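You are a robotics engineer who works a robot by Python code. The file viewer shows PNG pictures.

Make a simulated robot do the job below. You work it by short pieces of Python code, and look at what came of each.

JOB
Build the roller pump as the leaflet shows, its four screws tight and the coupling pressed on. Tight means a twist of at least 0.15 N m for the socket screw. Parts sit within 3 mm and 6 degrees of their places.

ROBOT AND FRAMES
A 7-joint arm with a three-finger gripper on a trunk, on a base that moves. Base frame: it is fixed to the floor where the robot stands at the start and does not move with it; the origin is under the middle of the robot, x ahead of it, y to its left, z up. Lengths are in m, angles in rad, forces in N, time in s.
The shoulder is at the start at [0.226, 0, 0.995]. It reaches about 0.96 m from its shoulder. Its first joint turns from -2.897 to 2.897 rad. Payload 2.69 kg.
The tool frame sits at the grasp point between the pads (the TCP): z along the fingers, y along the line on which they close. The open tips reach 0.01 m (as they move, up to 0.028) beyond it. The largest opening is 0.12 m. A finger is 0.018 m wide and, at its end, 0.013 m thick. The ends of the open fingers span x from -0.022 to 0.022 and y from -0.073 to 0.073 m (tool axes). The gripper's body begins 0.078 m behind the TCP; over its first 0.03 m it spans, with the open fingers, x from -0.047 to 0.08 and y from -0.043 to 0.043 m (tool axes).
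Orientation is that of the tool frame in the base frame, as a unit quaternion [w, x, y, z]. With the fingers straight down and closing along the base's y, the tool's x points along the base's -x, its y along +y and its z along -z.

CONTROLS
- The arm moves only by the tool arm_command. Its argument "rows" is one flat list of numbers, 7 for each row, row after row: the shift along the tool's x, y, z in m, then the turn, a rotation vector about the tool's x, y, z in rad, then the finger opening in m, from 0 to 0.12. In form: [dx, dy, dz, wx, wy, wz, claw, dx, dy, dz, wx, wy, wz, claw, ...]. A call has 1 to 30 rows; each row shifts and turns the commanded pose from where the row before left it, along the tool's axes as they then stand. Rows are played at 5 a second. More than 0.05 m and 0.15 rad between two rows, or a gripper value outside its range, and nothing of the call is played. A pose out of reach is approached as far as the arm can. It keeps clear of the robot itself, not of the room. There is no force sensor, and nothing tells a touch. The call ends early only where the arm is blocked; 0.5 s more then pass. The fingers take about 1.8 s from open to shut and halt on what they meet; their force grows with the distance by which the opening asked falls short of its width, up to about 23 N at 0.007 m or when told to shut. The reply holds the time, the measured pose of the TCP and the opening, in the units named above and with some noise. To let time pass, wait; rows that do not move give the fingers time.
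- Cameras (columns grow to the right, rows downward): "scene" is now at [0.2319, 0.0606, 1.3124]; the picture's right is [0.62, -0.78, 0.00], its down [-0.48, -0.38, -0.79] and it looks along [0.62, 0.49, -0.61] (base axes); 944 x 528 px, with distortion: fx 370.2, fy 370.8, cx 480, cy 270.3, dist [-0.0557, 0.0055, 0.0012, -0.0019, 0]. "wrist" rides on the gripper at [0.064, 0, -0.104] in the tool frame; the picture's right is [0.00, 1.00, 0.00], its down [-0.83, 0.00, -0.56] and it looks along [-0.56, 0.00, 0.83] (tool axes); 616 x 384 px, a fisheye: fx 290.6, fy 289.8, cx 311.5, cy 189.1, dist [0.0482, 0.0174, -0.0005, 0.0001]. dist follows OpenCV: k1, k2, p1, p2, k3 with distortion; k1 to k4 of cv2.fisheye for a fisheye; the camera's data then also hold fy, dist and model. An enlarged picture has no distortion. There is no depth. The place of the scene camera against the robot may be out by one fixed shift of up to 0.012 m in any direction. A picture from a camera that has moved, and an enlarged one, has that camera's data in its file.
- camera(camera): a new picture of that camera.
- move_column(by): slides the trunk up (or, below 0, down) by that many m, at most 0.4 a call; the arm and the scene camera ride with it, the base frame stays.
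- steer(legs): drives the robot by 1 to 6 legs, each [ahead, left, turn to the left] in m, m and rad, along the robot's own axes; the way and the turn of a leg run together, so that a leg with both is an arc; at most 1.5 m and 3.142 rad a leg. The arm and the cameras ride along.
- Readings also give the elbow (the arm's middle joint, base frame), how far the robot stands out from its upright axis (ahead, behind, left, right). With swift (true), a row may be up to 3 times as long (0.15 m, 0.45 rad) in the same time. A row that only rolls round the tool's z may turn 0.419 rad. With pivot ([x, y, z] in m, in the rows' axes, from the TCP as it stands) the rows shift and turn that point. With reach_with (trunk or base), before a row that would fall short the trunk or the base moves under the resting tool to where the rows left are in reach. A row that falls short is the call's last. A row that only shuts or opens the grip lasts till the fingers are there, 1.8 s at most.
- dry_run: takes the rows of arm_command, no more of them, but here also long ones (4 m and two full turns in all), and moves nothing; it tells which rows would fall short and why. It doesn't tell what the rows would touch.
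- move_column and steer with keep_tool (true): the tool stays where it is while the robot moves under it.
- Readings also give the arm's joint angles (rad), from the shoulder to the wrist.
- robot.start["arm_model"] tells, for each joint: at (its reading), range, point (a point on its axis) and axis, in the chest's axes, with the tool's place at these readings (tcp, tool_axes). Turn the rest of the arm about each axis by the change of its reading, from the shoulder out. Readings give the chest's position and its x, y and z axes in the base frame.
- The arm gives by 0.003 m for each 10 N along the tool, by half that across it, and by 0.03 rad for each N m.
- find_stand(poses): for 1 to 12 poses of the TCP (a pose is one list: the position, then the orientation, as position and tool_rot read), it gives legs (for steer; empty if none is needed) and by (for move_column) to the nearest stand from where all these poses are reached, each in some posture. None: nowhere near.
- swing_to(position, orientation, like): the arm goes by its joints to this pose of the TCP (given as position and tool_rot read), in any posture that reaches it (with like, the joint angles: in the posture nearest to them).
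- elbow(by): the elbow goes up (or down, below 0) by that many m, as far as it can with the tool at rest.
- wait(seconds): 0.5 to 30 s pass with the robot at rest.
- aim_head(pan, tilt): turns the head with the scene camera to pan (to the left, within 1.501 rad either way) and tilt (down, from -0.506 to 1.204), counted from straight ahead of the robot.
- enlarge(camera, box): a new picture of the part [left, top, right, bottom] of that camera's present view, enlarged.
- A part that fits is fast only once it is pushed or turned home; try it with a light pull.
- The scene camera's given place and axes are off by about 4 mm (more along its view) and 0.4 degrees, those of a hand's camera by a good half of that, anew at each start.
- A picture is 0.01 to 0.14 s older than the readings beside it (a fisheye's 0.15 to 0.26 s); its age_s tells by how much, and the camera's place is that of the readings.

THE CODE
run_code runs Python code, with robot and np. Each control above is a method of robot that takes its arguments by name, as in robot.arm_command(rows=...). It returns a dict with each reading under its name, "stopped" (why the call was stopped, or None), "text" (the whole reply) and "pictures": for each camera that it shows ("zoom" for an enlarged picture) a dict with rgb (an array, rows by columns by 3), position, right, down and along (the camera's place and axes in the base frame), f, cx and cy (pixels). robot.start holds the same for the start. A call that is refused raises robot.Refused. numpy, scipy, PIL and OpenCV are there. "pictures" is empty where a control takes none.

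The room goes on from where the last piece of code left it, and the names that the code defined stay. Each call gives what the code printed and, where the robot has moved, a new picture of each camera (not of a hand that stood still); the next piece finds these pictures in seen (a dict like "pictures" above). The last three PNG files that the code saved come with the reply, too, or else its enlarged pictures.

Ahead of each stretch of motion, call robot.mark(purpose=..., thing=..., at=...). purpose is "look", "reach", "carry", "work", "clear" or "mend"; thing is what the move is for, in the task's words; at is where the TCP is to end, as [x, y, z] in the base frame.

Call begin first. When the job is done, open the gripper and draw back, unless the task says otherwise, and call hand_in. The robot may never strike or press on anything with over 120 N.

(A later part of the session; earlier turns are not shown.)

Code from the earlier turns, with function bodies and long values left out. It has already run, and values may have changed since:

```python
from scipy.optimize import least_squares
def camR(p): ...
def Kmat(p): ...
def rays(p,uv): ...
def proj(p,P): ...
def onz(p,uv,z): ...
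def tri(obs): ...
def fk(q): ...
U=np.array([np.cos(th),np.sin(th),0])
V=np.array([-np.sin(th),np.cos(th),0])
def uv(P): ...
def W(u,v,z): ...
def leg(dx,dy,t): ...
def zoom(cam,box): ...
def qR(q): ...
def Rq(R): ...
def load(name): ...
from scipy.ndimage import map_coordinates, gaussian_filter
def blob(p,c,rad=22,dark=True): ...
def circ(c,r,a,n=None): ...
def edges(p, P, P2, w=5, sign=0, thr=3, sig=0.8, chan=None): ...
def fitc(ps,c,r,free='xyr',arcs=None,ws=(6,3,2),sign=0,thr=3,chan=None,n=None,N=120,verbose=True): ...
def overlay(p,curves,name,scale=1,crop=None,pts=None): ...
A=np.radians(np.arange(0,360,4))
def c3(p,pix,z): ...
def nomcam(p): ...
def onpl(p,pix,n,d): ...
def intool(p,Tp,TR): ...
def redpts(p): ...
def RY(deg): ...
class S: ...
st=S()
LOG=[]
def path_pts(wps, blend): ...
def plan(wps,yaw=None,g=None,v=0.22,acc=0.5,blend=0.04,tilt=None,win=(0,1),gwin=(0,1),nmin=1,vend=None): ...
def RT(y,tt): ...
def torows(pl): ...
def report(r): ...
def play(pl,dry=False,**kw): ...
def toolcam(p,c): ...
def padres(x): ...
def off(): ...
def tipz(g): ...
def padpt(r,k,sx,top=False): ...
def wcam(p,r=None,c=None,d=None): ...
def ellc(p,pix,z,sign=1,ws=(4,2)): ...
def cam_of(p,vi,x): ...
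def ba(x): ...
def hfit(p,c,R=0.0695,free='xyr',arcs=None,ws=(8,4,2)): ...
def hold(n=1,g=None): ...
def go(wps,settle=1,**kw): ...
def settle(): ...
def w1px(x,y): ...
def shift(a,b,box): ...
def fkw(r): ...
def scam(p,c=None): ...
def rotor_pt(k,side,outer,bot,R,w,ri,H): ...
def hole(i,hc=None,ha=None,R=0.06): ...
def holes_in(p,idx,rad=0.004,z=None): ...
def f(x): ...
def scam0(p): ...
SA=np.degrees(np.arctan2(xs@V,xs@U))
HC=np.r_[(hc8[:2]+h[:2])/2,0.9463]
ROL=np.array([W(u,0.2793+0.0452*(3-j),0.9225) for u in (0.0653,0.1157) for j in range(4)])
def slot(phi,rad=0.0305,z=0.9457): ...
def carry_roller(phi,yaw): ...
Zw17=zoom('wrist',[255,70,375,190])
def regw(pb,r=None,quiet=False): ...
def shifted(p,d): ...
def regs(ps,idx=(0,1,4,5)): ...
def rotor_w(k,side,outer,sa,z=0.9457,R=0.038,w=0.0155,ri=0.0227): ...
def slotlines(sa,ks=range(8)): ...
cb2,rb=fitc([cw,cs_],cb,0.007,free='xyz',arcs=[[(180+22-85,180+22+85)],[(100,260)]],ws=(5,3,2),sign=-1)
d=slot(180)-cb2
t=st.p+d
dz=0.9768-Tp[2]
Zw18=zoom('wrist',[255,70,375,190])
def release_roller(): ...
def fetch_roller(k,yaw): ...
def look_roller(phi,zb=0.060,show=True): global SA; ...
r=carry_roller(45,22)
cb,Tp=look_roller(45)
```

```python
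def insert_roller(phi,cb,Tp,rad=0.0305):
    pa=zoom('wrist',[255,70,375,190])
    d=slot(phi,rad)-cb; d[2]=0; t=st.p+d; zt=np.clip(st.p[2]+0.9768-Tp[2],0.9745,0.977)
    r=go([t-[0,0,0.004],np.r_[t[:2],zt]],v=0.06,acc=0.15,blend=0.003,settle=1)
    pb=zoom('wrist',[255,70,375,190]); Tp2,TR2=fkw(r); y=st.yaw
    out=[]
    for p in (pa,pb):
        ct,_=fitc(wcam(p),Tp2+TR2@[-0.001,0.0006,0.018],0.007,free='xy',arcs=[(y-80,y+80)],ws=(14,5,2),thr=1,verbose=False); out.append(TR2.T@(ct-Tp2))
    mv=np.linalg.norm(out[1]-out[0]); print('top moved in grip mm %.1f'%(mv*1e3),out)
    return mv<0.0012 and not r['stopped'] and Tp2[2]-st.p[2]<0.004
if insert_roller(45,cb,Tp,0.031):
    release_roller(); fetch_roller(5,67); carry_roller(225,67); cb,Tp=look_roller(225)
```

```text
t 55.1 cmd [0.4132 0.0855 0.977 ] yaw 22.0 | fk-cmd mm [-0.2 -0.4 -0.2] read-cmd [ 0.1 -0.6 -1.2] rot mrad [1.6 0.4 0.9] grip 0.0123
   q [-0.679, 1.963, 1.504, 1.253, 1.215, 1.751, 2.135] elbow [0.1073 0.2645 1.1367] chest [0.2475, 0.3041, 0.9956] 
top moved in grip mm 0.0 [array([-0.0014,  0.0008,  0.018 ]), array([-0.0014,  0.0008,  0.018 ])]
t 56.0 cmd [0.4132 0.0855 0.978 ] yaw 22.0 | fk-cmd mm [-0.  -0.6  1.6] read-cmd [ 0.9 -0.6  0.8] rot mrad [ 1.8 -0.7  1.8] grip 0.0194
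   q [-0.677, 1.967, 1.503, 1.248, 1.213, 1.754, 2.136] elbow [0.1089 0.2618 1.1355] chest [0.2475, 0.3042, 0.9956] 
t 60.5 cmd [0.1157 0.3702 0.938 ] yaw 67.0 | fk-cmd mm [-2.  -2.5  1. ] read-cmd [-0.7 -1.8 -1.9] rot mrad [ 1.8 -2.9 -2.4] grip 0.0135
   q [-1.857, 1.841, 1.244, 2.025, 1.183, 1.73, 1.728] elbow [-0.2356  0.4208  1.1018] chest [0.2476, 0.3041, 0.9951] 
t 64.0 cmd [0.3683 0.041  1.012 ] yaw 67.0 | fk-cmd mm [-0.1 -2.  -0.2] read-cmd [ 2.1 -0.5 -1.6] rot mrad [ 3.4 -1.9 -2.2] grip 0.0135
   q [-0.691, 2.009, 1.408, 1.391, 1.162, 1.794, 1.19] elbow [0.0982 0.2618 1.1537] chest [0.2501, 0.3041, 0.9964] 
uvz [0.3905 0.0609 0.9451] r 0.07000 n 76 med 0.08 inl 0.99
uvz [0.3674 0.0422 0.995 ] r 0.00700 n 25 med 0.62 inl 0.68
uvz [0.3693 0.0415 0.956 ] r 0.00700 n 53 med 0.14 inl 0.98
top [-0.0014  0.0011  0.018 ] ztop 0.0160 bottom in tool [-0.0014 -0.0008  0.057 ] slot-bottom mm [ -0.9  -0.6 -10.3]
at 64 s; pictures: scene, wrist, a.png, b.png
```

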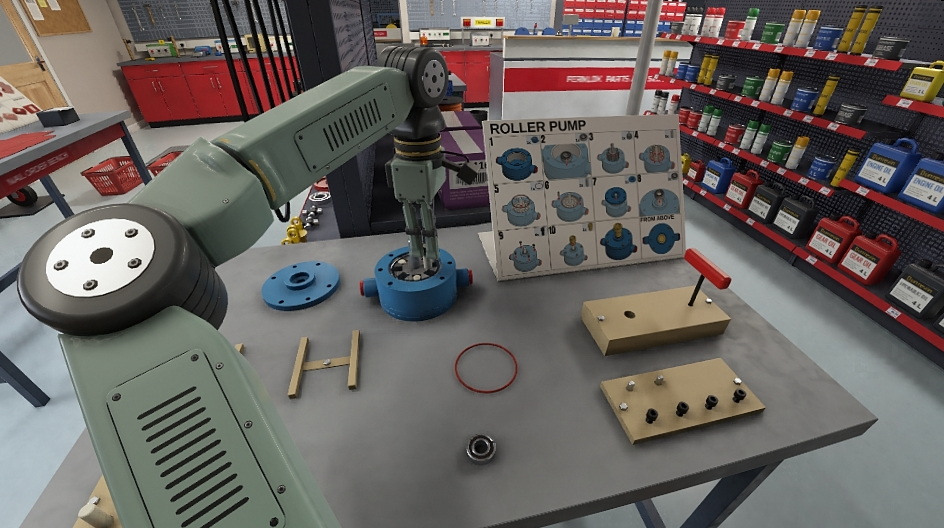

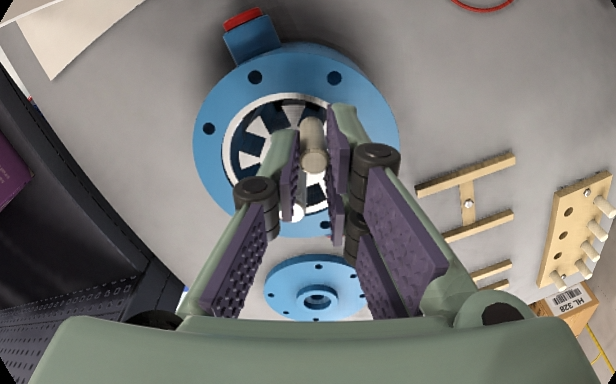

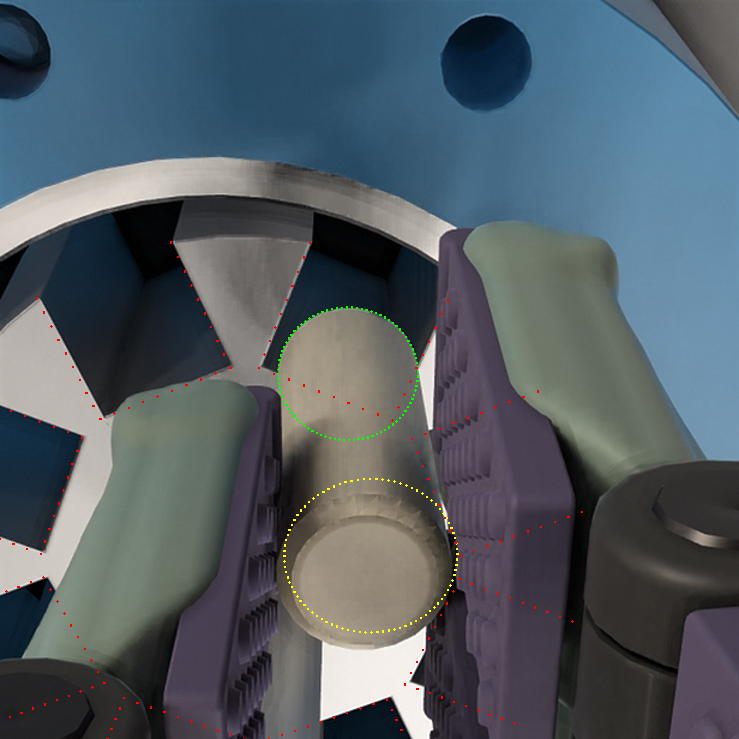

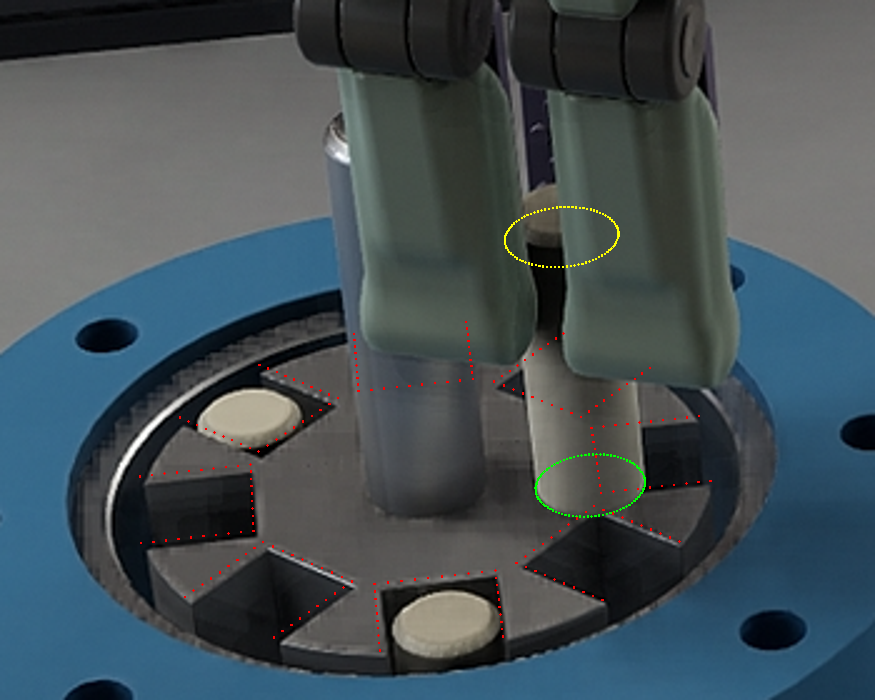

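```python
def fetch_roller(k,yaw):
    tg=np.r_[ROL[k][:2],0.939]+0.001*V+0.0005*U
    robot.mark(purpose='reach',thing='roller',at=tg.tolist())
    mid=st.p*0.5+tg*0.5; mid[2]=1.04
    r=go([np.r_[st.p[:2],1.065],mid,tg+[0,0,0.05],tg],yaw=yaw,g=0.028,blend=[0.025,0.1,0.03],win=(0.2,0.85),gwin=(0.3,0.7),v=0.24,acc=0.45,settle=1)
    d=ROL[k]-fkw(r)[0]; d[2]=0
    p=st.p+(d if np.linalg.norm(d)>0.0008 else 0)
    return play([(p,st.yaw,st.tilt,0.004)]*3)
if insert_roller(225,cb,Tp,0.0308):
    release_roller(); fetch_roller(4,67); carry_roller(90,67); cb,Tp=look_roller(90)
```

```text
t 65.5 cmd [0.3672 0.0402 0.9758] yaw 67.0 | fk-cmd mm [-0.2 -1.9 -0.6] read-cmd [ 0.2 -1.1  0. ] rot mrad [ 2.4 -0.6  0.3] grip 0.0135
   q [-0.712, 1.963, 1.435, 1.464, 1.192, 1.738, 1.159] elbow [0.1015 0.2734 1.1374] chest [0.2501, 0.3041, 0.9964] 
top moved in grip mm 0.8 [array([-0.0027,  0.0011,  0.018 ]), array([-0.0031,  0.0005,  0.018 ])]
t 66.5 cmd [0.3672 0.0402 0.9768] yaw 67.0 | fk-cmd mm [-0.1 -0.7  0. ] read-cmd [ 0.9  0.1 -0.5] rot mrad [ 3.4 -2.1 -0.6] grip 0.0196
   q [-0.714, 1.965, 1.433, 1.463, 1.192, 1.74, 1.162] elbow [0.0995 0.2722 1.1411] chest [0.2501, 0.3041, 0.9964] 
t 69.9 cmd [0.1162 0.4159 0.939 ] yaw 67.0 | fk-cmd mm [-1.6  0.3  1.6] read-cmd [-1.1  1.  -0.2] rot mrad [ 2.6 -2.1  0.5] grip 0.0275
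   q [-1.868, 1.85, 1.288, 1.904, 1.213, 1.733, 1.864] elbow [-0.2381  0.422   1.106 ] chest [0.2506, 0.3053, 0.9954] 
t 70.7 cmd [0.1173 0.4146 0.939 ] yaw 67.0 | fk-cmd mm [-1.  -0.2  1.3] read-cmd [-0.9 -0.7  0.2] rot mrad [ 2.7 -3.5 -0.4] grip 0.0127
   q [-1.864, 1.85, 1.288, 1.906, 1.213, 1.731, 1.859] elbow [-0.2377  0.4216  1.1059] chest [0.2507, 0.3053, 0.9953] 
t 74.4 cmd [0.3904 0.0928 1.012 ] yaw 67.0 | fk-cmd mm [ 0.2 -2.2  0.3] read-cmd [2.3 0.  0.6] rot mrad [ 1.4 -2.5 -2.1] grip 0.0127
   q [-0.726, 1.981, 1.408, 1.295, 1.211, 1.824, 1.323] elbow [0.097  0.2715 1.1466] chest [0.2495, 0.3055, 0.9947] 
uvz [0.3903 0.0607 0.9459] r 0.07000 n 74 med 0.06 inl 1.00
uvz [0.3899 0.0923 0.9947] r 0.00700 n 50 med 0.23 inl 0.96
uvz [0.3901 0.0921 0.9526] r 0.00700 n 52 med 0.15 inl 1.00
top [0.0002 0.0006 0.018 ] ztop 0.0191 bottom in tool [0.0004 0.0004 0.0601] slot-bottom mm [ 0.3  0.8 -6.9]
at 74 s; pictures: scene, wrist, a.png, b.png
```

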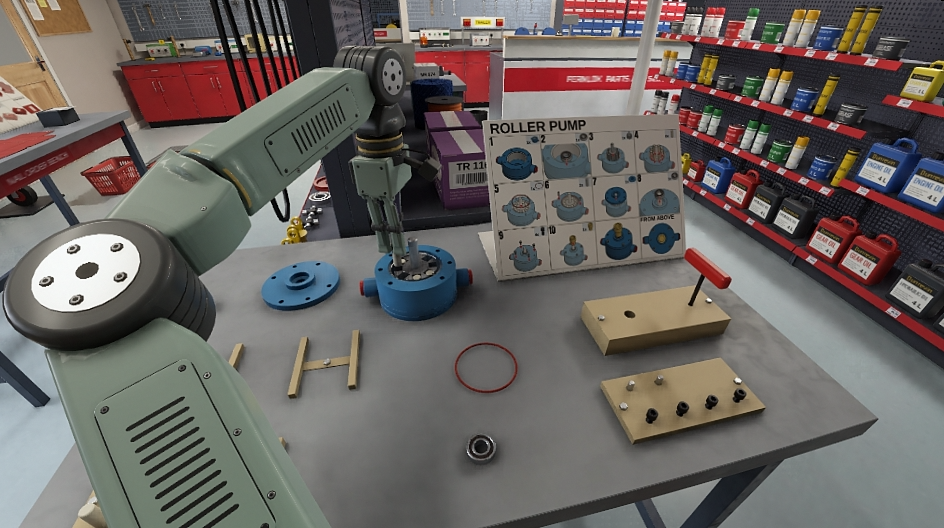

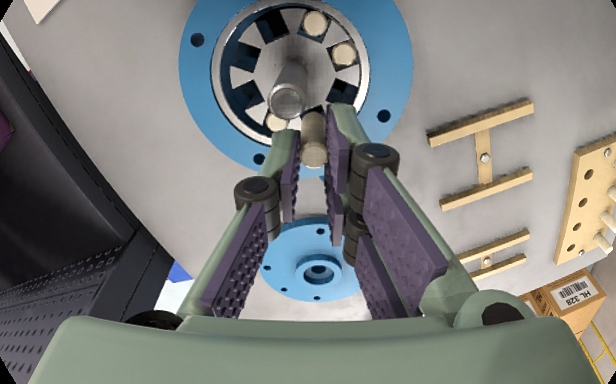

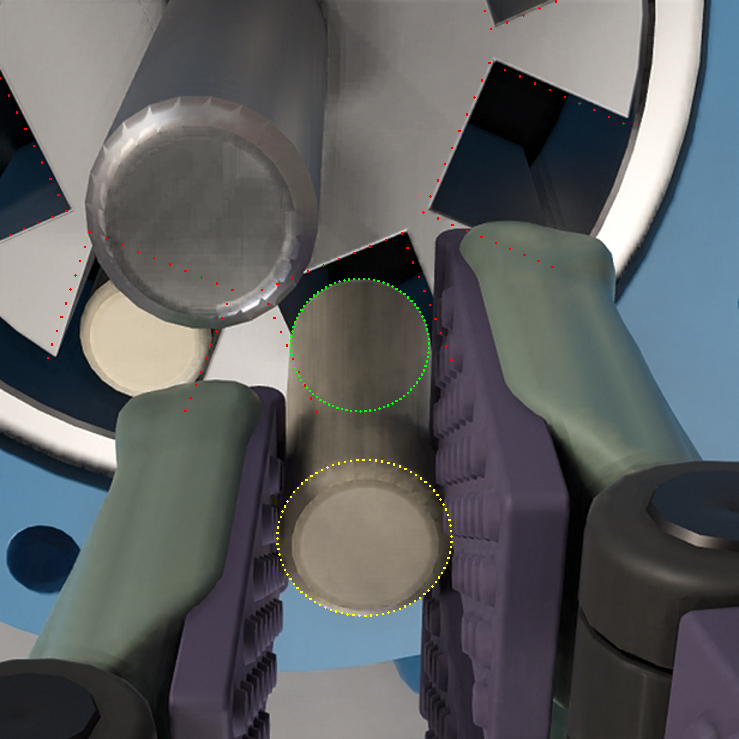

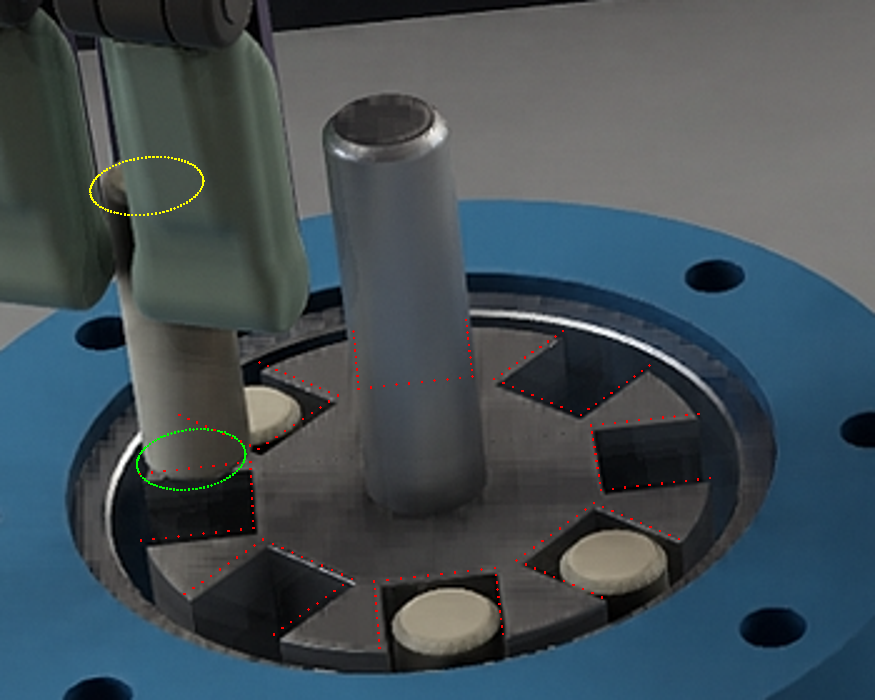

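```python
RC=np.zeros(3)
def fit_slots(cams,verbose=True):
    global SA,RC
    x=np.array([SA-180,0,0.])
    def lines(x):
        L=[]
        for k in range(8):
            q=[rotor_w(k,1,1,x[0]),rotor_w(k,1,0,x[0]),rotor_w(k,-1,0,x[0]),rotor_w(k,-1,1,x[0])]; cen=np.mean(q,axis=0); o=x[1]*U+x[2]*V
            for i in range(3):
                P=q[i]+(q[i+1]-q[i])*np.linspace(0.15,0.85,8)[:,None]; n=(q[i]+q[i+1])/2-cen
                L.append((P+o,P+o+n*0.05))
        return L
    for w in (7,3):
        ob=[]
        for c in cams:
            for j,(P,P2) in enumerate(lines(x)):
                q,n,ok=edges(c,P,P2,w,1,6); 
                if ok.sum()>=4: ob.append((c,j,q,n,ok))
        def res(v):
            L=lines(v); return np.concatenate([((proj(c,L[j][0])-q)*n).sum(1)[ok] for c,j,q,n,ok in ob])
        s_=least_squares(res,x,loss='cauchy',f_scale=0.7,x_scale=[1,1e-3,1e-3]); x=s_.x
    SA=180+x[0]; RC=x[1]*U+x[2]*V
    if verbose: print('slots: angle %.2f, centre mm'%x[0],np.round(x[1:]*1e3,2),'n',len(s_.fun),'inl %.2f'%np.mean(np.abs(s_.fun)<1))
def slot(phi,rad=0.0305,z=0.9457): a=np.radians(phi+SA-180); return np.r_[HC[:2],z]+RC+rad*(np.cos(a)*U+np.sin(a)*V)
def look_roller(phi):
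    pa=zoom('wrist',[255,70,375,190]); pb=zoom('wrist',[180,0,450,250]); ps=zoom('scene',[350,205,490,305]); pc=zoom('wrist',[225,10,395,180])
    dw=regw(pb); cw=shifted(wcam(pa),dw); Tp,TR=fkw(st.r); Tp=Tp+dw; y=st.yaw
    fit_slots([shifted(wcam(pc),dw)])
    ct,_=fitc(cw,Tp+TR@[0,0.0006,0.018],0.007,free='xy',arcs=[(y-80,y+80)],ws=(14,5,2),thr=1,verbose=False)
    cb,_=fitc(cw,Tp+TR@[0,0.0003,0.0585],0.007,free='xy',arcs=[(180+y-80,180+y+80)],ws=(14,5,2),sign=-1,thr=1)
    print('top',TR.T@(ct-Tp),'bottom in tool',TR.T@(cb-Tp),'slot-bottom mm',np.round(1e3*(uv(slot(phi))-uv(cb)),1))
    overlay(cw,[circ(cb,0.007,A),circ(ct,0.007,A),slotlines(SA-180)+RC],'a.png',1.0)
    try:
        cs_=regs(ps,idx=(0,5)); overlay(cs_,[circ(cb,0.007,A),circ(ct,0.007,A),slotlines(SA-180)+RC],'b.png',2.2,(280,130,630,410))
    except Exception as e: print(e)
    return cb,Tp
cb,Tp=look_roller(90)
```

```text
uvz [0.3903 0.0607 0.9459] r 0.07000 n 74 med 0.06 inl 1.00
slots: angle -0.13, centre mm [-0.39 -0.04] n 171 inl 0.89
uvz [0.3899 0.0916 0.9542] r 0.00700 n 52 med 0.11 inl 1.00
top [0.0002 0.0006 0.018 ] bottom in tool [0.001  0.0004 0.0585] slot-bottom mm [-0.1  1.2 -8.5]
at 74 s; pictures: a.png, b.png
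```

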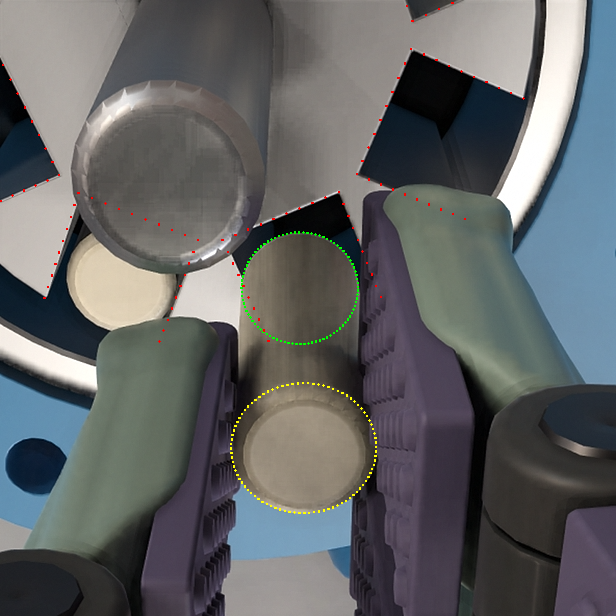

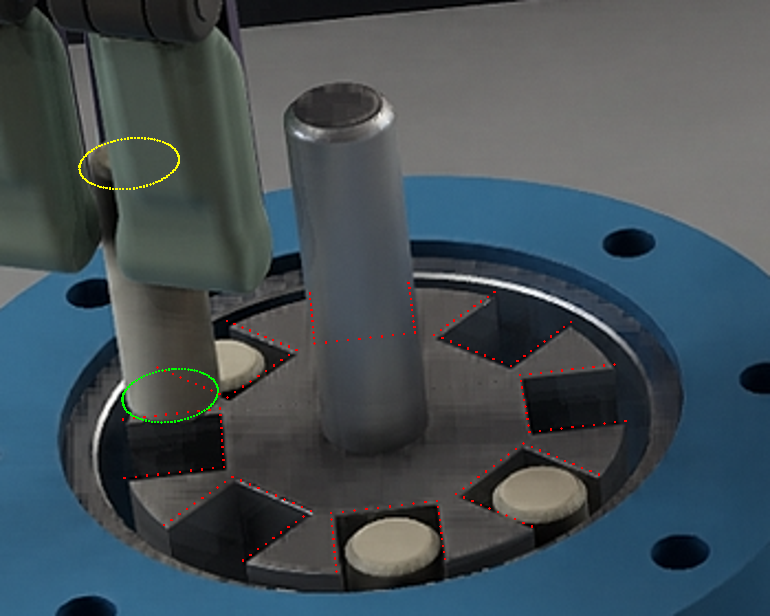

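```python
ETYP=-0.0004*U-0.001*V
def bias():
    e=fkw(st.r)[0]-st.p; b_=0.5*(e-ETYP); b_[2]=0; return b_
def insert_roller(phi,cb,Tp,rad=0.0306):
    pa=zoom('wrist',[255,70,375,190])
    d=slot(phi,rad)-cb; d[2]=0; t=st.p+d+bias(); zt=np.clip(st.p[2]+0.9768-Tp[2],0.9745,0.9765)
    r=go([t-[0,0,0.004],np.r_[t[:2],zt]],v=0.06,acc=0.15,blend=0.003,settle=1)
    pb=zoom('wrist',[255,70,375,190]); Tp2,TR2=fkw(r); y=st.yaw
    out=[]
    for p in (pa,pb):
        ct,_=fitc(wcam(p),Tp2+TR2@[-0.001,0.0006,0.018],0.007,free='xy',arcs=[(y-80,y+80)],ws=(14,5,2),thr=1,verbose=False); out.append(TR2.T@(ct-Tp2))
    mv=np.linalg.norm(out[1]-out[0]); print('top moved in grip mm %.1f'%(mv*1e3),out)
    return mv<0.0012 and not r['stopped'] and Tp2[2]-st.p[2]<0.004
if insert_roller(90,cb,Tp):
    release_roller(); fetch_roller(3,112); carry_roller(270,112); cb,Tp=look_roller(270)
```

```text
t 75.7 cmd [0.3906 0.0935 0.9761] yaw 67.0 | fk-cmd mm [-1.1 -1.6  0.9] read-cmd [-0.2  0.8 -0.3] rot mrad [ 1.8 -2.6 -2.4] grip 0.0127
   q [-0.754, 1.936, 1.431, 1.37, 1.237, 1.77, 1.297] elbow [0.0953 0.2862 1.1311] chest [0.2496, 0.3054, 0.9947] 
top moved in grip mm 0.1 [array([0.0002, 0.0006, 0.018 ]), array([0.0001, 0.0006, 0.018 ])]
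t 76.7 cmd [0.3906 0.0935 0.9771] yaw 67.0 | fk-cmd mm [-1.1 -0.9  0.1] read-cmd [0.1 1.2 1.1] rot mrad [ 2.3 -1.3 -2.5] grip 0.0196
   q [-0.754, 1.936, 1.431, 1.368, 1.237, 1.772, 1.299] elbow [0.0953 0.2862 1.1311] chest [0.2495, 0.3054, 0.9947] 
t 80.0 cmd [0.0658 0.2803 0.939 ] yaw 112.0 | fk-cmd mm [ 0.1 -1.7 -0.6] read-cmd [ 0.3 -0.7 -1.6] rot mrad [ 2.2 -3.9  3.6] grip 0.0275
   q [-1.909, 1.801, 1.096, 2.309, 1.079, 1.745, 0.681] elbow [-0.2578  0.4204  1.0943] chest [0.2495, 0.3054, 0.9942] 
t 81.4 cmd [0.0652 0.281  0.939 ] yaw 112.0 | fk-cmd mm [-0.3 -1.4 -0.3] read-cmd [ 0.9  0.2 -1.3] rot mrad [ 2.  -4.7  2.1] grip 0.013
   q [-1.913, 1.799, 1.094, 2.309, 1.079, 1.747, 0.686] elbow [-0.2576  0.4236  1.0906] chest [0.2495, 0.3055, 0.9942] 
t 84.9 cmd [0.3897 0.0318 1.012 ] yaw 112.0 | fk-cmd mm [-1.1 -1.8  1. ] read-cmd [ 0.4 -2.7  1.3] rot mrad [ 3.8 -3.3  3.3] grip 0.0127
   q [-0.62, 2.007, 1.44, 1.292, 1.182, 1.803, 0.435] elbow [0.1141 0.2413 1.1532] chest [0.2495, 0.3054, 0.9944] 
uvz [0.3911 0.0624 0.9457] r 0.07000 n 77 med 0.11 inl 0.97
slots: angle 0.31, centre mm [-0.75 -0.11] n 77 inl 0.88
uvz [0.3882 0.0294 0.9551] r 0.00700 n 48 med 0.15 inl 1.00
top [-0.0005  0.0007  0.018 ] bottom in tool [ 0.0009 -0.0001  0.0585] slot-bottom mm [ 1.3  2.4 -9.4]
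at 85 s; pictures: scene, wrist, a.png, b.png
```

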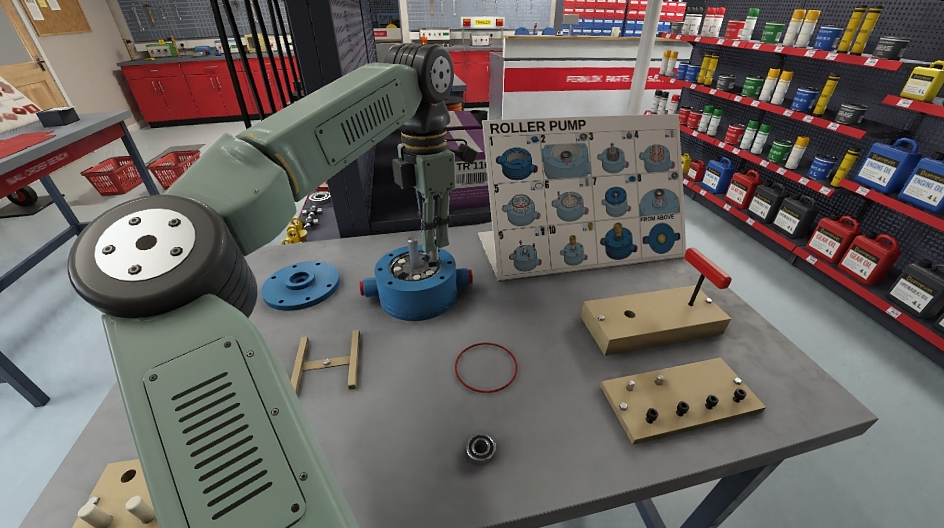

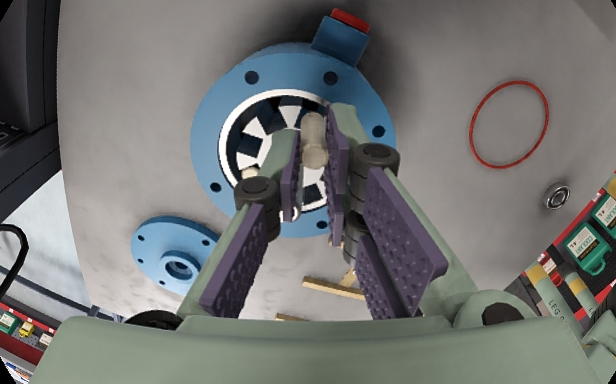

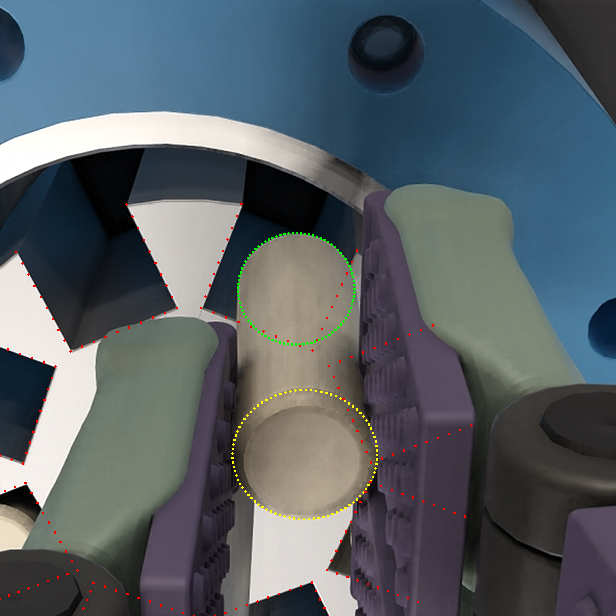

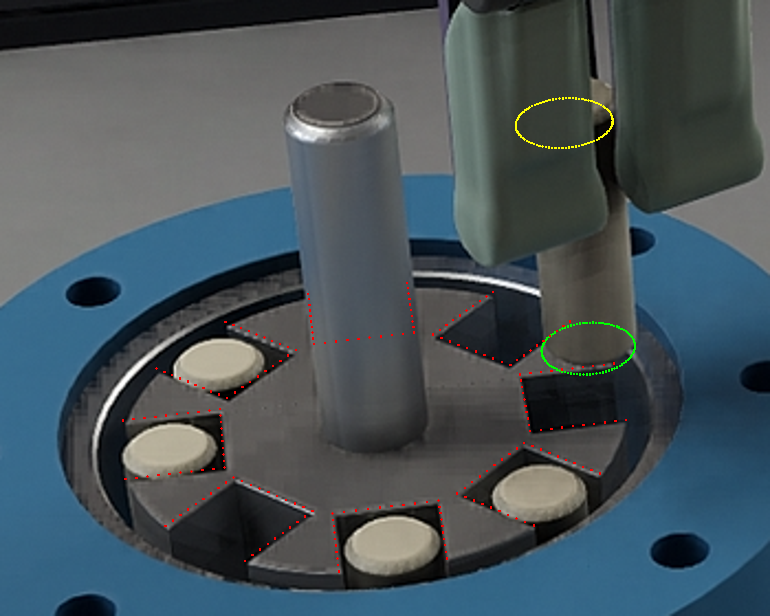

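```python
if insert_roller(270,cb,Tp,0.0304):
    release_roller(); fetch_roller(2,112); carry_roller(135,112); cb,Tp=look_roller(135)
```

```text
t 86.6 cmd [0.3906 0.0339 0.9752] yaw 112.0 | fk-cmd mm [-1.5 -1.1 -0.8] read-cmd [-0.4 -0.2  0.1] rot mrad [ 2.5 -1.9  1.8] grip 0.0127
   q [-0.648, 1.958, 1.466, 1.365, 1.211, 1.744, 0.414] elbow [0.1131 0.2562 1.1329] chest [0.2495, 0.3054, 0.9944] 
top moved in grip mm 0.2 [array([-0.0005,  0.0006,  0.018 ]), array([-0.0006,  0.0008,  0.018 ])]
t 87.6 cmd [0.3906 0.0339 0.9762] yaw 112.0 | fk-cmd mm [-0.2 -1.8 -0.1] read-cmd [ 0.5 -0.3 -0.6] rot mrad [ 1.9 -3.8  1.2] grip 0.02
   q [-0.644, 1.96, 1.466, 1.358, 1.211, 1.745, 0.417] elbow [0.1136 0.2545 1.1345] chest [0.2495, 0.3054, 0.9944] 
t 91.1 cmd [0.0658 0.3255 0.939 ] yaw 112.0 | fk-cmd mm [-1.  -1.5  0.6] read-cmd [-0.6 -0.9 -0.8] rot mrad [-0.4 -4.6  3.9] grip 0.0279
   q [-1.969, 1.808, 1.141, 2.222, 1.117, 1.747, 0.834] elbow [-0.2772  0.4164  1.0941] chest [0.2494, 0.3052, 0.995] 
t 92.5 cmd [0.0658 0.3255 0.939 ] yaw 112.0 | fk-cmd mm [-1.2 -1.2  1.5] read-cmd [0.7 0.6 1. ] rot mrad [ 0.1 -2.9  3.1] grip 0.0127
   q [-1.969, 1.81, 1.14, 2.22, 1.115, 1.749, 0.836] elbow [-0.2761  0.4127  1.0958] chest [0.2494, 0.3053, 0.995] 
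t 96.0 cmd [0.3677 0.0837 1.012 ] yaw 112.0 | fk-cmd mm [-0.6 -0.6 -0.4] read-cmd [ 1.1  1.1 -0.6] rot mrad [-0.8 -2.5  2.3] grip 0.0127
   q [-0.782, 2.007, 1.401, 1.405, 1.159, 1.791, 0.475] elbow [0.0831 0.2882 1.1521] chest [0.2494, 0.3052, 0.9954] 
uvz [0.3908 0.0616 0.9459] r 0.07000 n 70 med 0.09 inl 1.00
slots: angle 0.37, centre mm [-0.71 -0.05] n 176 inl 0.89
uvz [0.3673 0.083  0.9535] r 0.00700 n 53 med 0.13 inl 1.00
top [0.     0.0008 0.018 ] bottom in tool [ 0.0009 -0.0004  0.0585] slot-bottom mm [ 0.4  0.7 -7.8]
at 96 s; pictures: scene, wrist, a.png, b.png
```

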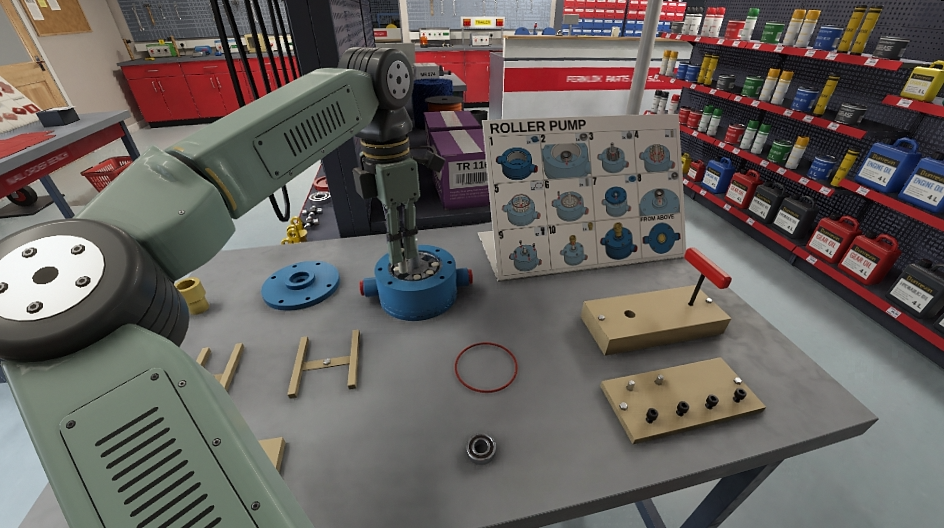

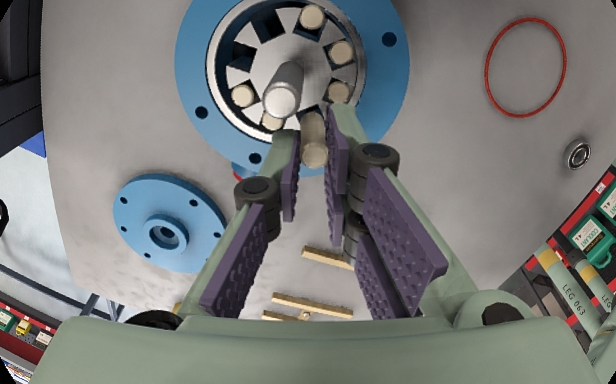

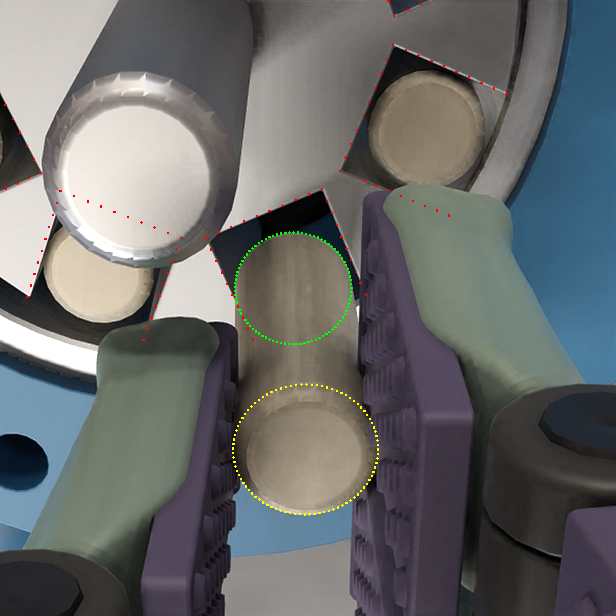

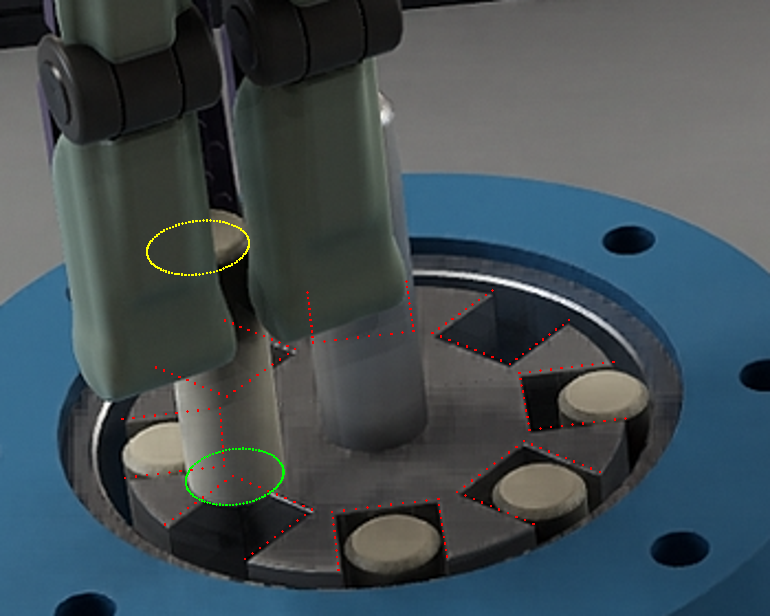

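```python
pz=zoom('wrist',[220,0,380,140]); pb=zoom('wrist',[180,0,450,250]); dw=regw(pb); cz=shifted(wcam(pz),dw)
def roller_r(cz,phis,zt=0.9445):
    out=[]
    for phi in phis:
        best=None
        for rad in (0.030,0.032,0.034,0.036):
            c0=slot(phi,rad,zt); 
            im=cz['rgb'].astype(float); 
            def samp(P): a=proj(cz,P); return np.stack([map_coordinates(im[...,k],[a[:,1],a[:,0]],order=1,mode='nearest') for k in range(3)],1)
            v=samp(circ(c0,0.0058,A)); sc_=(v[:,0]-v[:,2]).mean()
            if best is None or sc_>best[0]: best=(sc_,c0)
        c,r_=fitc(cz,best[1]-[0,0,0.001],0.007,free='xy',ws=(8,4,2),chan=[1,0,-0.5],sign=-1,thr=1,verbose=False)
        d=c-HC-RC; print(phi,'r mm %.1f'%(1e3*np.hypot(d@U,d@V)),'angle %.1f'%np.degrees(np.arctan2(d@V,d@U))); out.append(circ(c,0.007,A))
    return out
cv=roller_r(cz,[270,225,180,45])
overlay(cz,cv+[slotlines(SA-180)+RC],'a.png',1.5)
```

```text
uvz [0.3908 0.0616 0.9459] r 0.07000 n 70 med 0.10 inl 1.00
270 r mm 34.8 angle -88.5
225 r mm 31.5 angle -134.2
180 r mm 30.7 angle -179.7
45 r mm 32.2 angle 45.8
at 96 s; pictures: a.png
```

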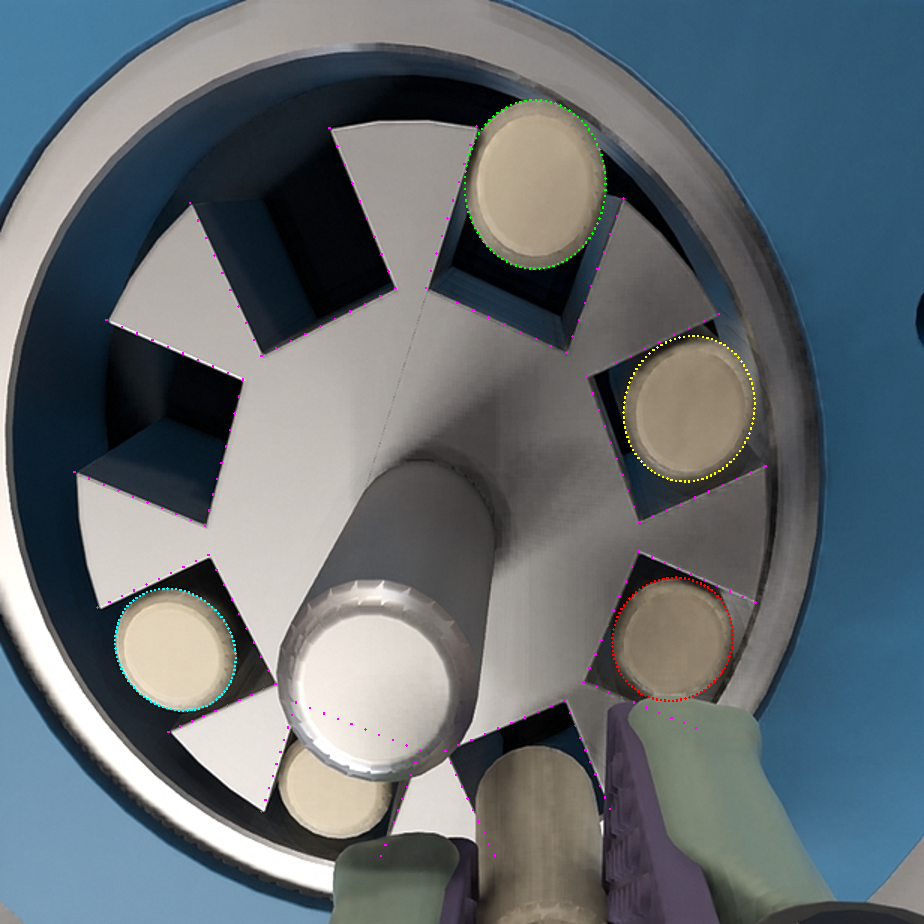

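```python
if insert_roller(135,cb,Tp,0.0305):
    release_roller(); fetch_roller(1,158); carry_roller(315,158); cb,Tp=look_roller(315)
```

```text
t 97.3 cmd [0.368  0.0845 0.9765] yaw 112.0 | fk-cmd mm [-0.3 -1.8  0.8] read-cmd [0.6 0.3 0.3] rot mrad [ 1.5 -5.5  3.1] grip 0.0127
   q [-0.799, 1.965, 1.429, 1.47, 1.192, 1.737, 0.45] elbow [0.0853 0.2955 1.1351] chest [0.2494, 0.3054, 0.9954] 
top moved in grip mm 0.0 [array([0.    , 0.0008, 0.018 ]), array([0.    , 0.0008, 0.018 ])]
t 98.3 cmd [0.368  0.0845 0.9775] yaw 112.0 | fk-cmd mm [-0.4 -1.6  0.1] read-cmd [ 0.5 -0.6 -0.5] rot mrad [-0.1 -3.7  2.6] grip 0.0197
   q [-0.799, 1.965, 1.429, 1.468, 1.19, 1.738, 0.452] elbow [0.0836 0.2956 1.1404] chest [0.2494, 0.3052, 0.9954] 
t 101.4 cmd [0.0658 0.3707 0.939 ] yaw 158.0 | fk-cmd mm [-1.6 -1.6 -1.9] read-cmd [-1.  -0.8 -1.7] rot mrad [-3.2 -4.3  0.2] grip 0.0276
   q [-2.014, 1.84, 1.208, 2.126, 1.145, 1.717, 0.187] elbow [-0.2905  0.4068  1.1049] chest [0.2499, 0.3054, 0.9966] 
t 102.1 cmd [0.0669 0.3713 0.939 ] yaw 158.0 | fk-cmd mm [-1.  -1.4 -1.8] read-cmd [ 0.7 -0.3 -1.2] rot mrad [-3.1 -4.9  0.5] grip 0.0127
   q [-2.009, 1.84, 1.21, 2.121, 1.147, 1.717, 0.187] elbow [-0.2914  0.4064  1.1057] chest [0.25, 0.3054, 0.9966] 
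t 106.0 cmd [0.4111 0.0408 1.012 ] yaw 158.0 | fk-cmd mm [-1.4 -0.8  1.5] read-cmd [-1.1  1.1 -0.4] rot mrad [-0.2 -1.9 -0.9] grip 0.0127
   q [-0.581, 2.002, 1.471, 1.187, 1.199, 1.812, -0.291] elbow [0.1174 0.234  1.1484] chest [0.2497, 0.3049, 0.994] 
uvz [0.3913 0.0612 0.947 ] r 0.07000 n 79 med 0.16 inl 0.99
slots: angle 0.14, centre mm [-0.76 -0.05] n 71 inl 0.92
uvz [0.4087 0.04   0.9543] r 0.00700 n 50 med 0.12 inl 0.98
top [-0.0008  0.0006  0.018 ] bottom in tool [0.0004 0.001  0.0585] slot-bottom mm [ 2.3  0.7 -8.6]
at 106 s; pictures: scene, wrist, a.png, b.png
```

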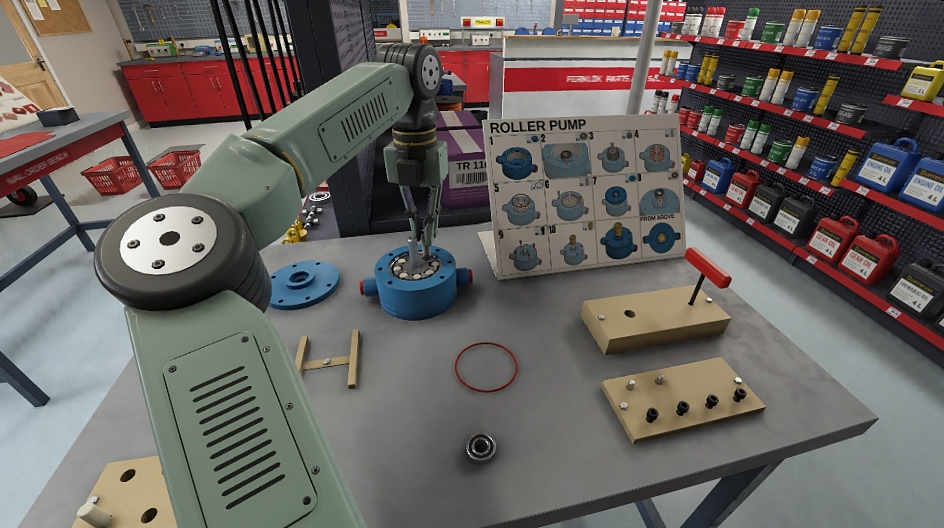

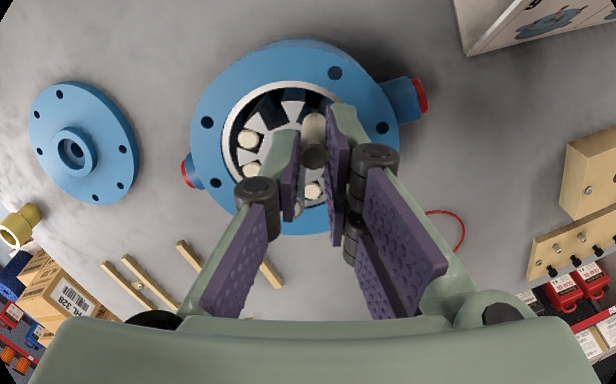

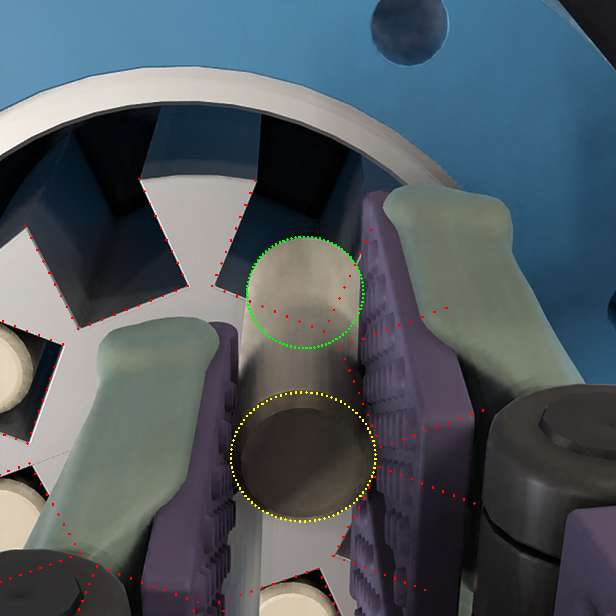

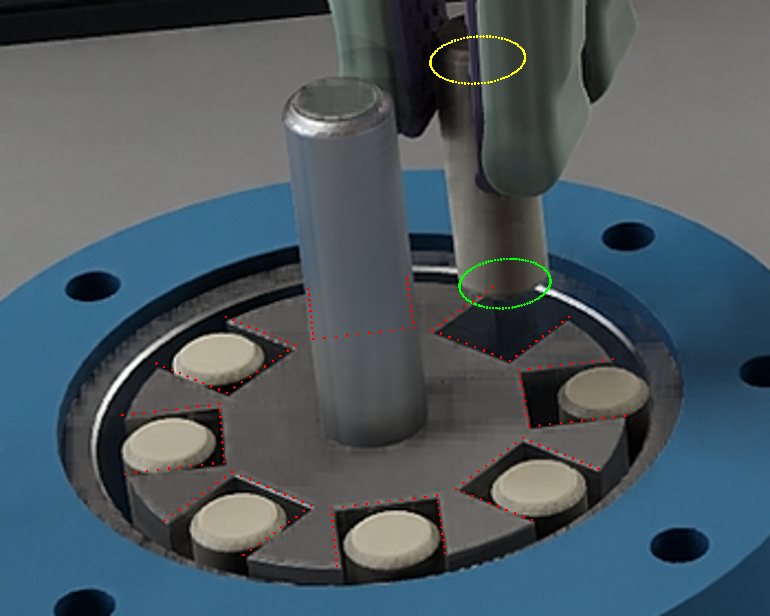

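```python
TR=fkw(st.r)[1]
cb=cb+TR@np.array([0.0017*0.062/0.16,0,-0.0017])
if insert_roller(315,cb,Tp,0.0305):
    release_roller(); fetch_roller(0,180); carry_roller(0,203); cb,Tp=look_roller(0)
```

```text
t 107.5 cmd [0.4123 0.0419 0.976 ] yaw 158.0 | fk-cmd mm [-1.  -1.3  1.4] read-cmd [ 0.3 -0.7 -0.3] rot mrad [-1.  -0.6  0.8] grip 0.0127
   q [-0.604, 1.957, 1.494, 1.253, 1.222, 1.756, -0.316] elbow [0.1237 0.2429 1.1291] chest [0.2497, 0.3049, 0.994] 
top moved in grip mm 0.1 [array([-0.0008,  0.0006,  0.018 ]), array([-0.0008,  0.0005,  0.018 ])]
t 108.5 cmd [0.4123 0.0419 0.977 ] yaw 158.0 | fk-cmd mm [-1.  -1.3  0.4] read-cmd [ 0.3 -0.7 -1.3] rot mrad [-1.  -0.6  2.8] grip 0.0196
   q [-0.604, 1.957, 1.494, 1.253, 1.222, 1.756, -0.318] elbow [0.1237 0.2429 1.1291] chest [0.2497, 0.3049, 0.994] 
t 112.2 cmd [0.0658 0.4159 0.939 ] yaw 180.0 | fk-cmd mm [ 0.9 -1.6 -0.6] read-cmd [ 2.4 -0.9 -0.9] rot mrad [-0.1  0.3 -4.8] grip 0.0276
   q [-1.995, 1.803, 1.23, 2.007, 1.21, 1.77, -0.086] elbow [-0.2822  0.4151  1.0904] chest [0.25, 0.3051, 0.9963] 
t 112.9 cmd [0.0644 0.4165 0.939 ] yaw 180.0 | fk-cmd mm [ 0.3 -2.3 -0.7] read-cmd [ 1.3 -1.8 -1.5] rot mrad [-1. -1.  3.] grip 0.0132
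   q [-2.002, 1.803, 1.229, 2.011, 1.208, 1.768, -0.091] elbow [-0.2844  0.4123  1.0882] chest [0.25, 0.3052, 0.9963] 
t 116.8 cmd [0.4199 0.0623 1.012 ] yaw 203.0 | fk-cmd mm [-1.2 -1.8  0.2] read-cmd [-0.  -0.5 -0.5] rot mrad [-2.4 -2.1 -1.1] grip 0.0132
   q [-0.595, 2.005, 1.494, 1.148, 1.196, 1.806, -1.018] elbow [0.1168 0.235  1.1522] chest [0.25, 0.3052, 0.9961] 
uvz [0.3914 0.062  0.9457] r 0.07000 n 82 med 0.12 inl 1.00
slots: angle 0.24, centre mm [-0.67 -0.1 ] n 68 inl 0.82
uvz [0.419  0.0608 0.9544] r 0.00700 n 53 med 0.16 inl 1.00
top [0.0004 0.0005 0.018 ] bottom in tool [0.0014 0.0005 0.0585] slot-bottom mm [ 0.9  1.6 -8.7]
at 117 s; pictures: scene, wrist, a.png, b.png
```

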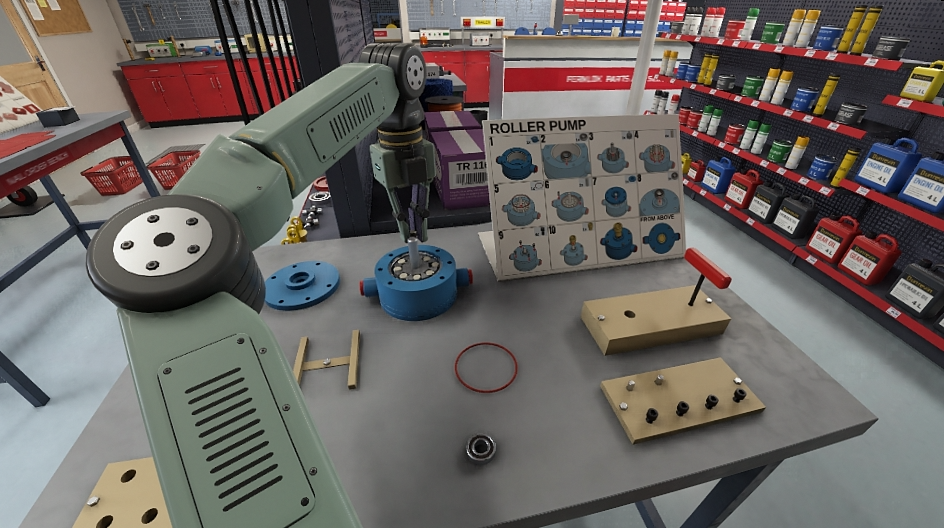

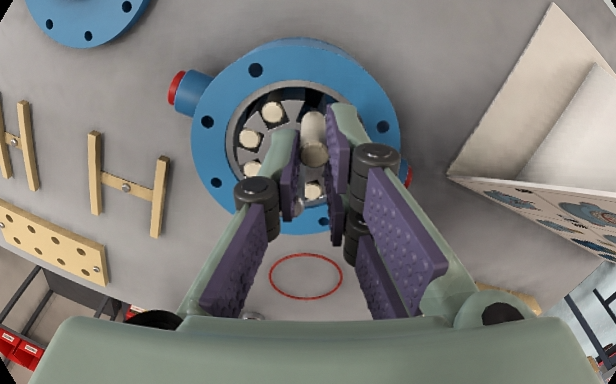

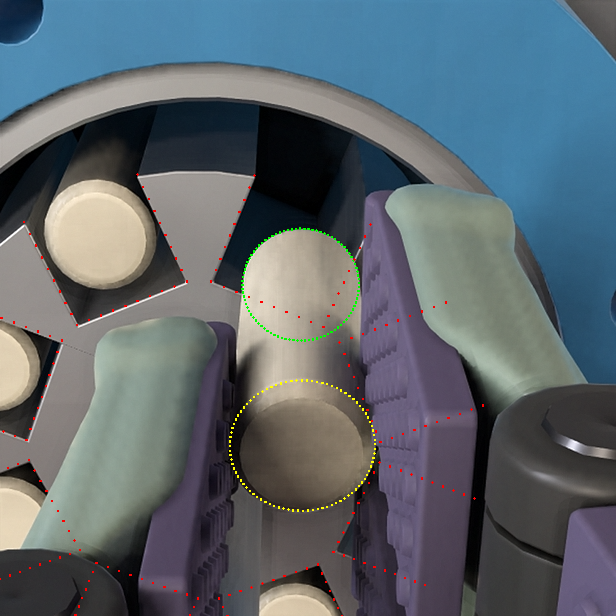

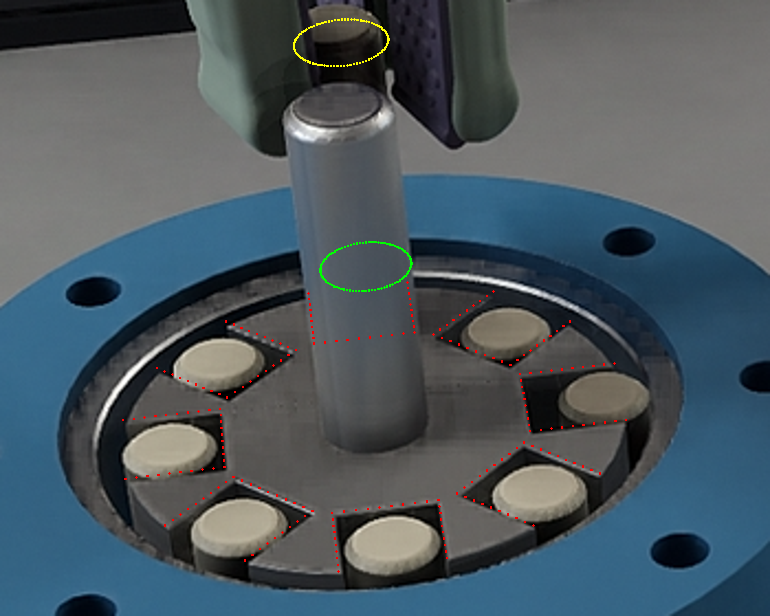

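```python
TR=fkw(st.r)[1]
cb=cb+TR@np.array([0.0019*0.062/0.16,0,-0.0019])
if insert_roller(0,cb,Tp,0.0305):
    release_roller()
    pz=zoom('wrist',[215,70,415,270]); ps=zoom('scene',[370,225,470,295])
```

```text
t 118.3 cmd [0.4197 0.0632 0.9759] yaw 203.0 | fk-cmd mm [-0.4 -1.2 -0. ] read-cmd [-0.8 -0.3 -1.2] rot mrad [-3.9 -2.6 -0.5] grip 0.0132
   q [-0.625, 1.96, 1.513, 1.223, 1.218, 1.747, -1.045] elbow [0.1169 0.2488 1.132 ] chest [0.25, 0.3052, 0.9962] 
top moved in grip mm 0.1 [array([0.0004, 0.0005, 0.018 ]), array([0.0004, 0.0006, 0.018 ])]
t 119.3 cmd [0.4197 0.0632 0.9769] yaw 203.0 | fk-cmd mm [-0.9 -2.2  0. ] read-cmd [ 0.8 -0.9 -0.9] rot mrad [-3.4 -1.6 -2.9] grip 0.0201
   q [-0.623, 1.962, 1.513, 1.222, 1.216, 1.749, -1.044] elbow [0.1179 0.2495 1.1312] chest [0.25, 0.3051, 0.9962]
at 119 s; pictures: scene, wrist, 232_zoom.png, 234_zoom.png, 235_zoom.png
```

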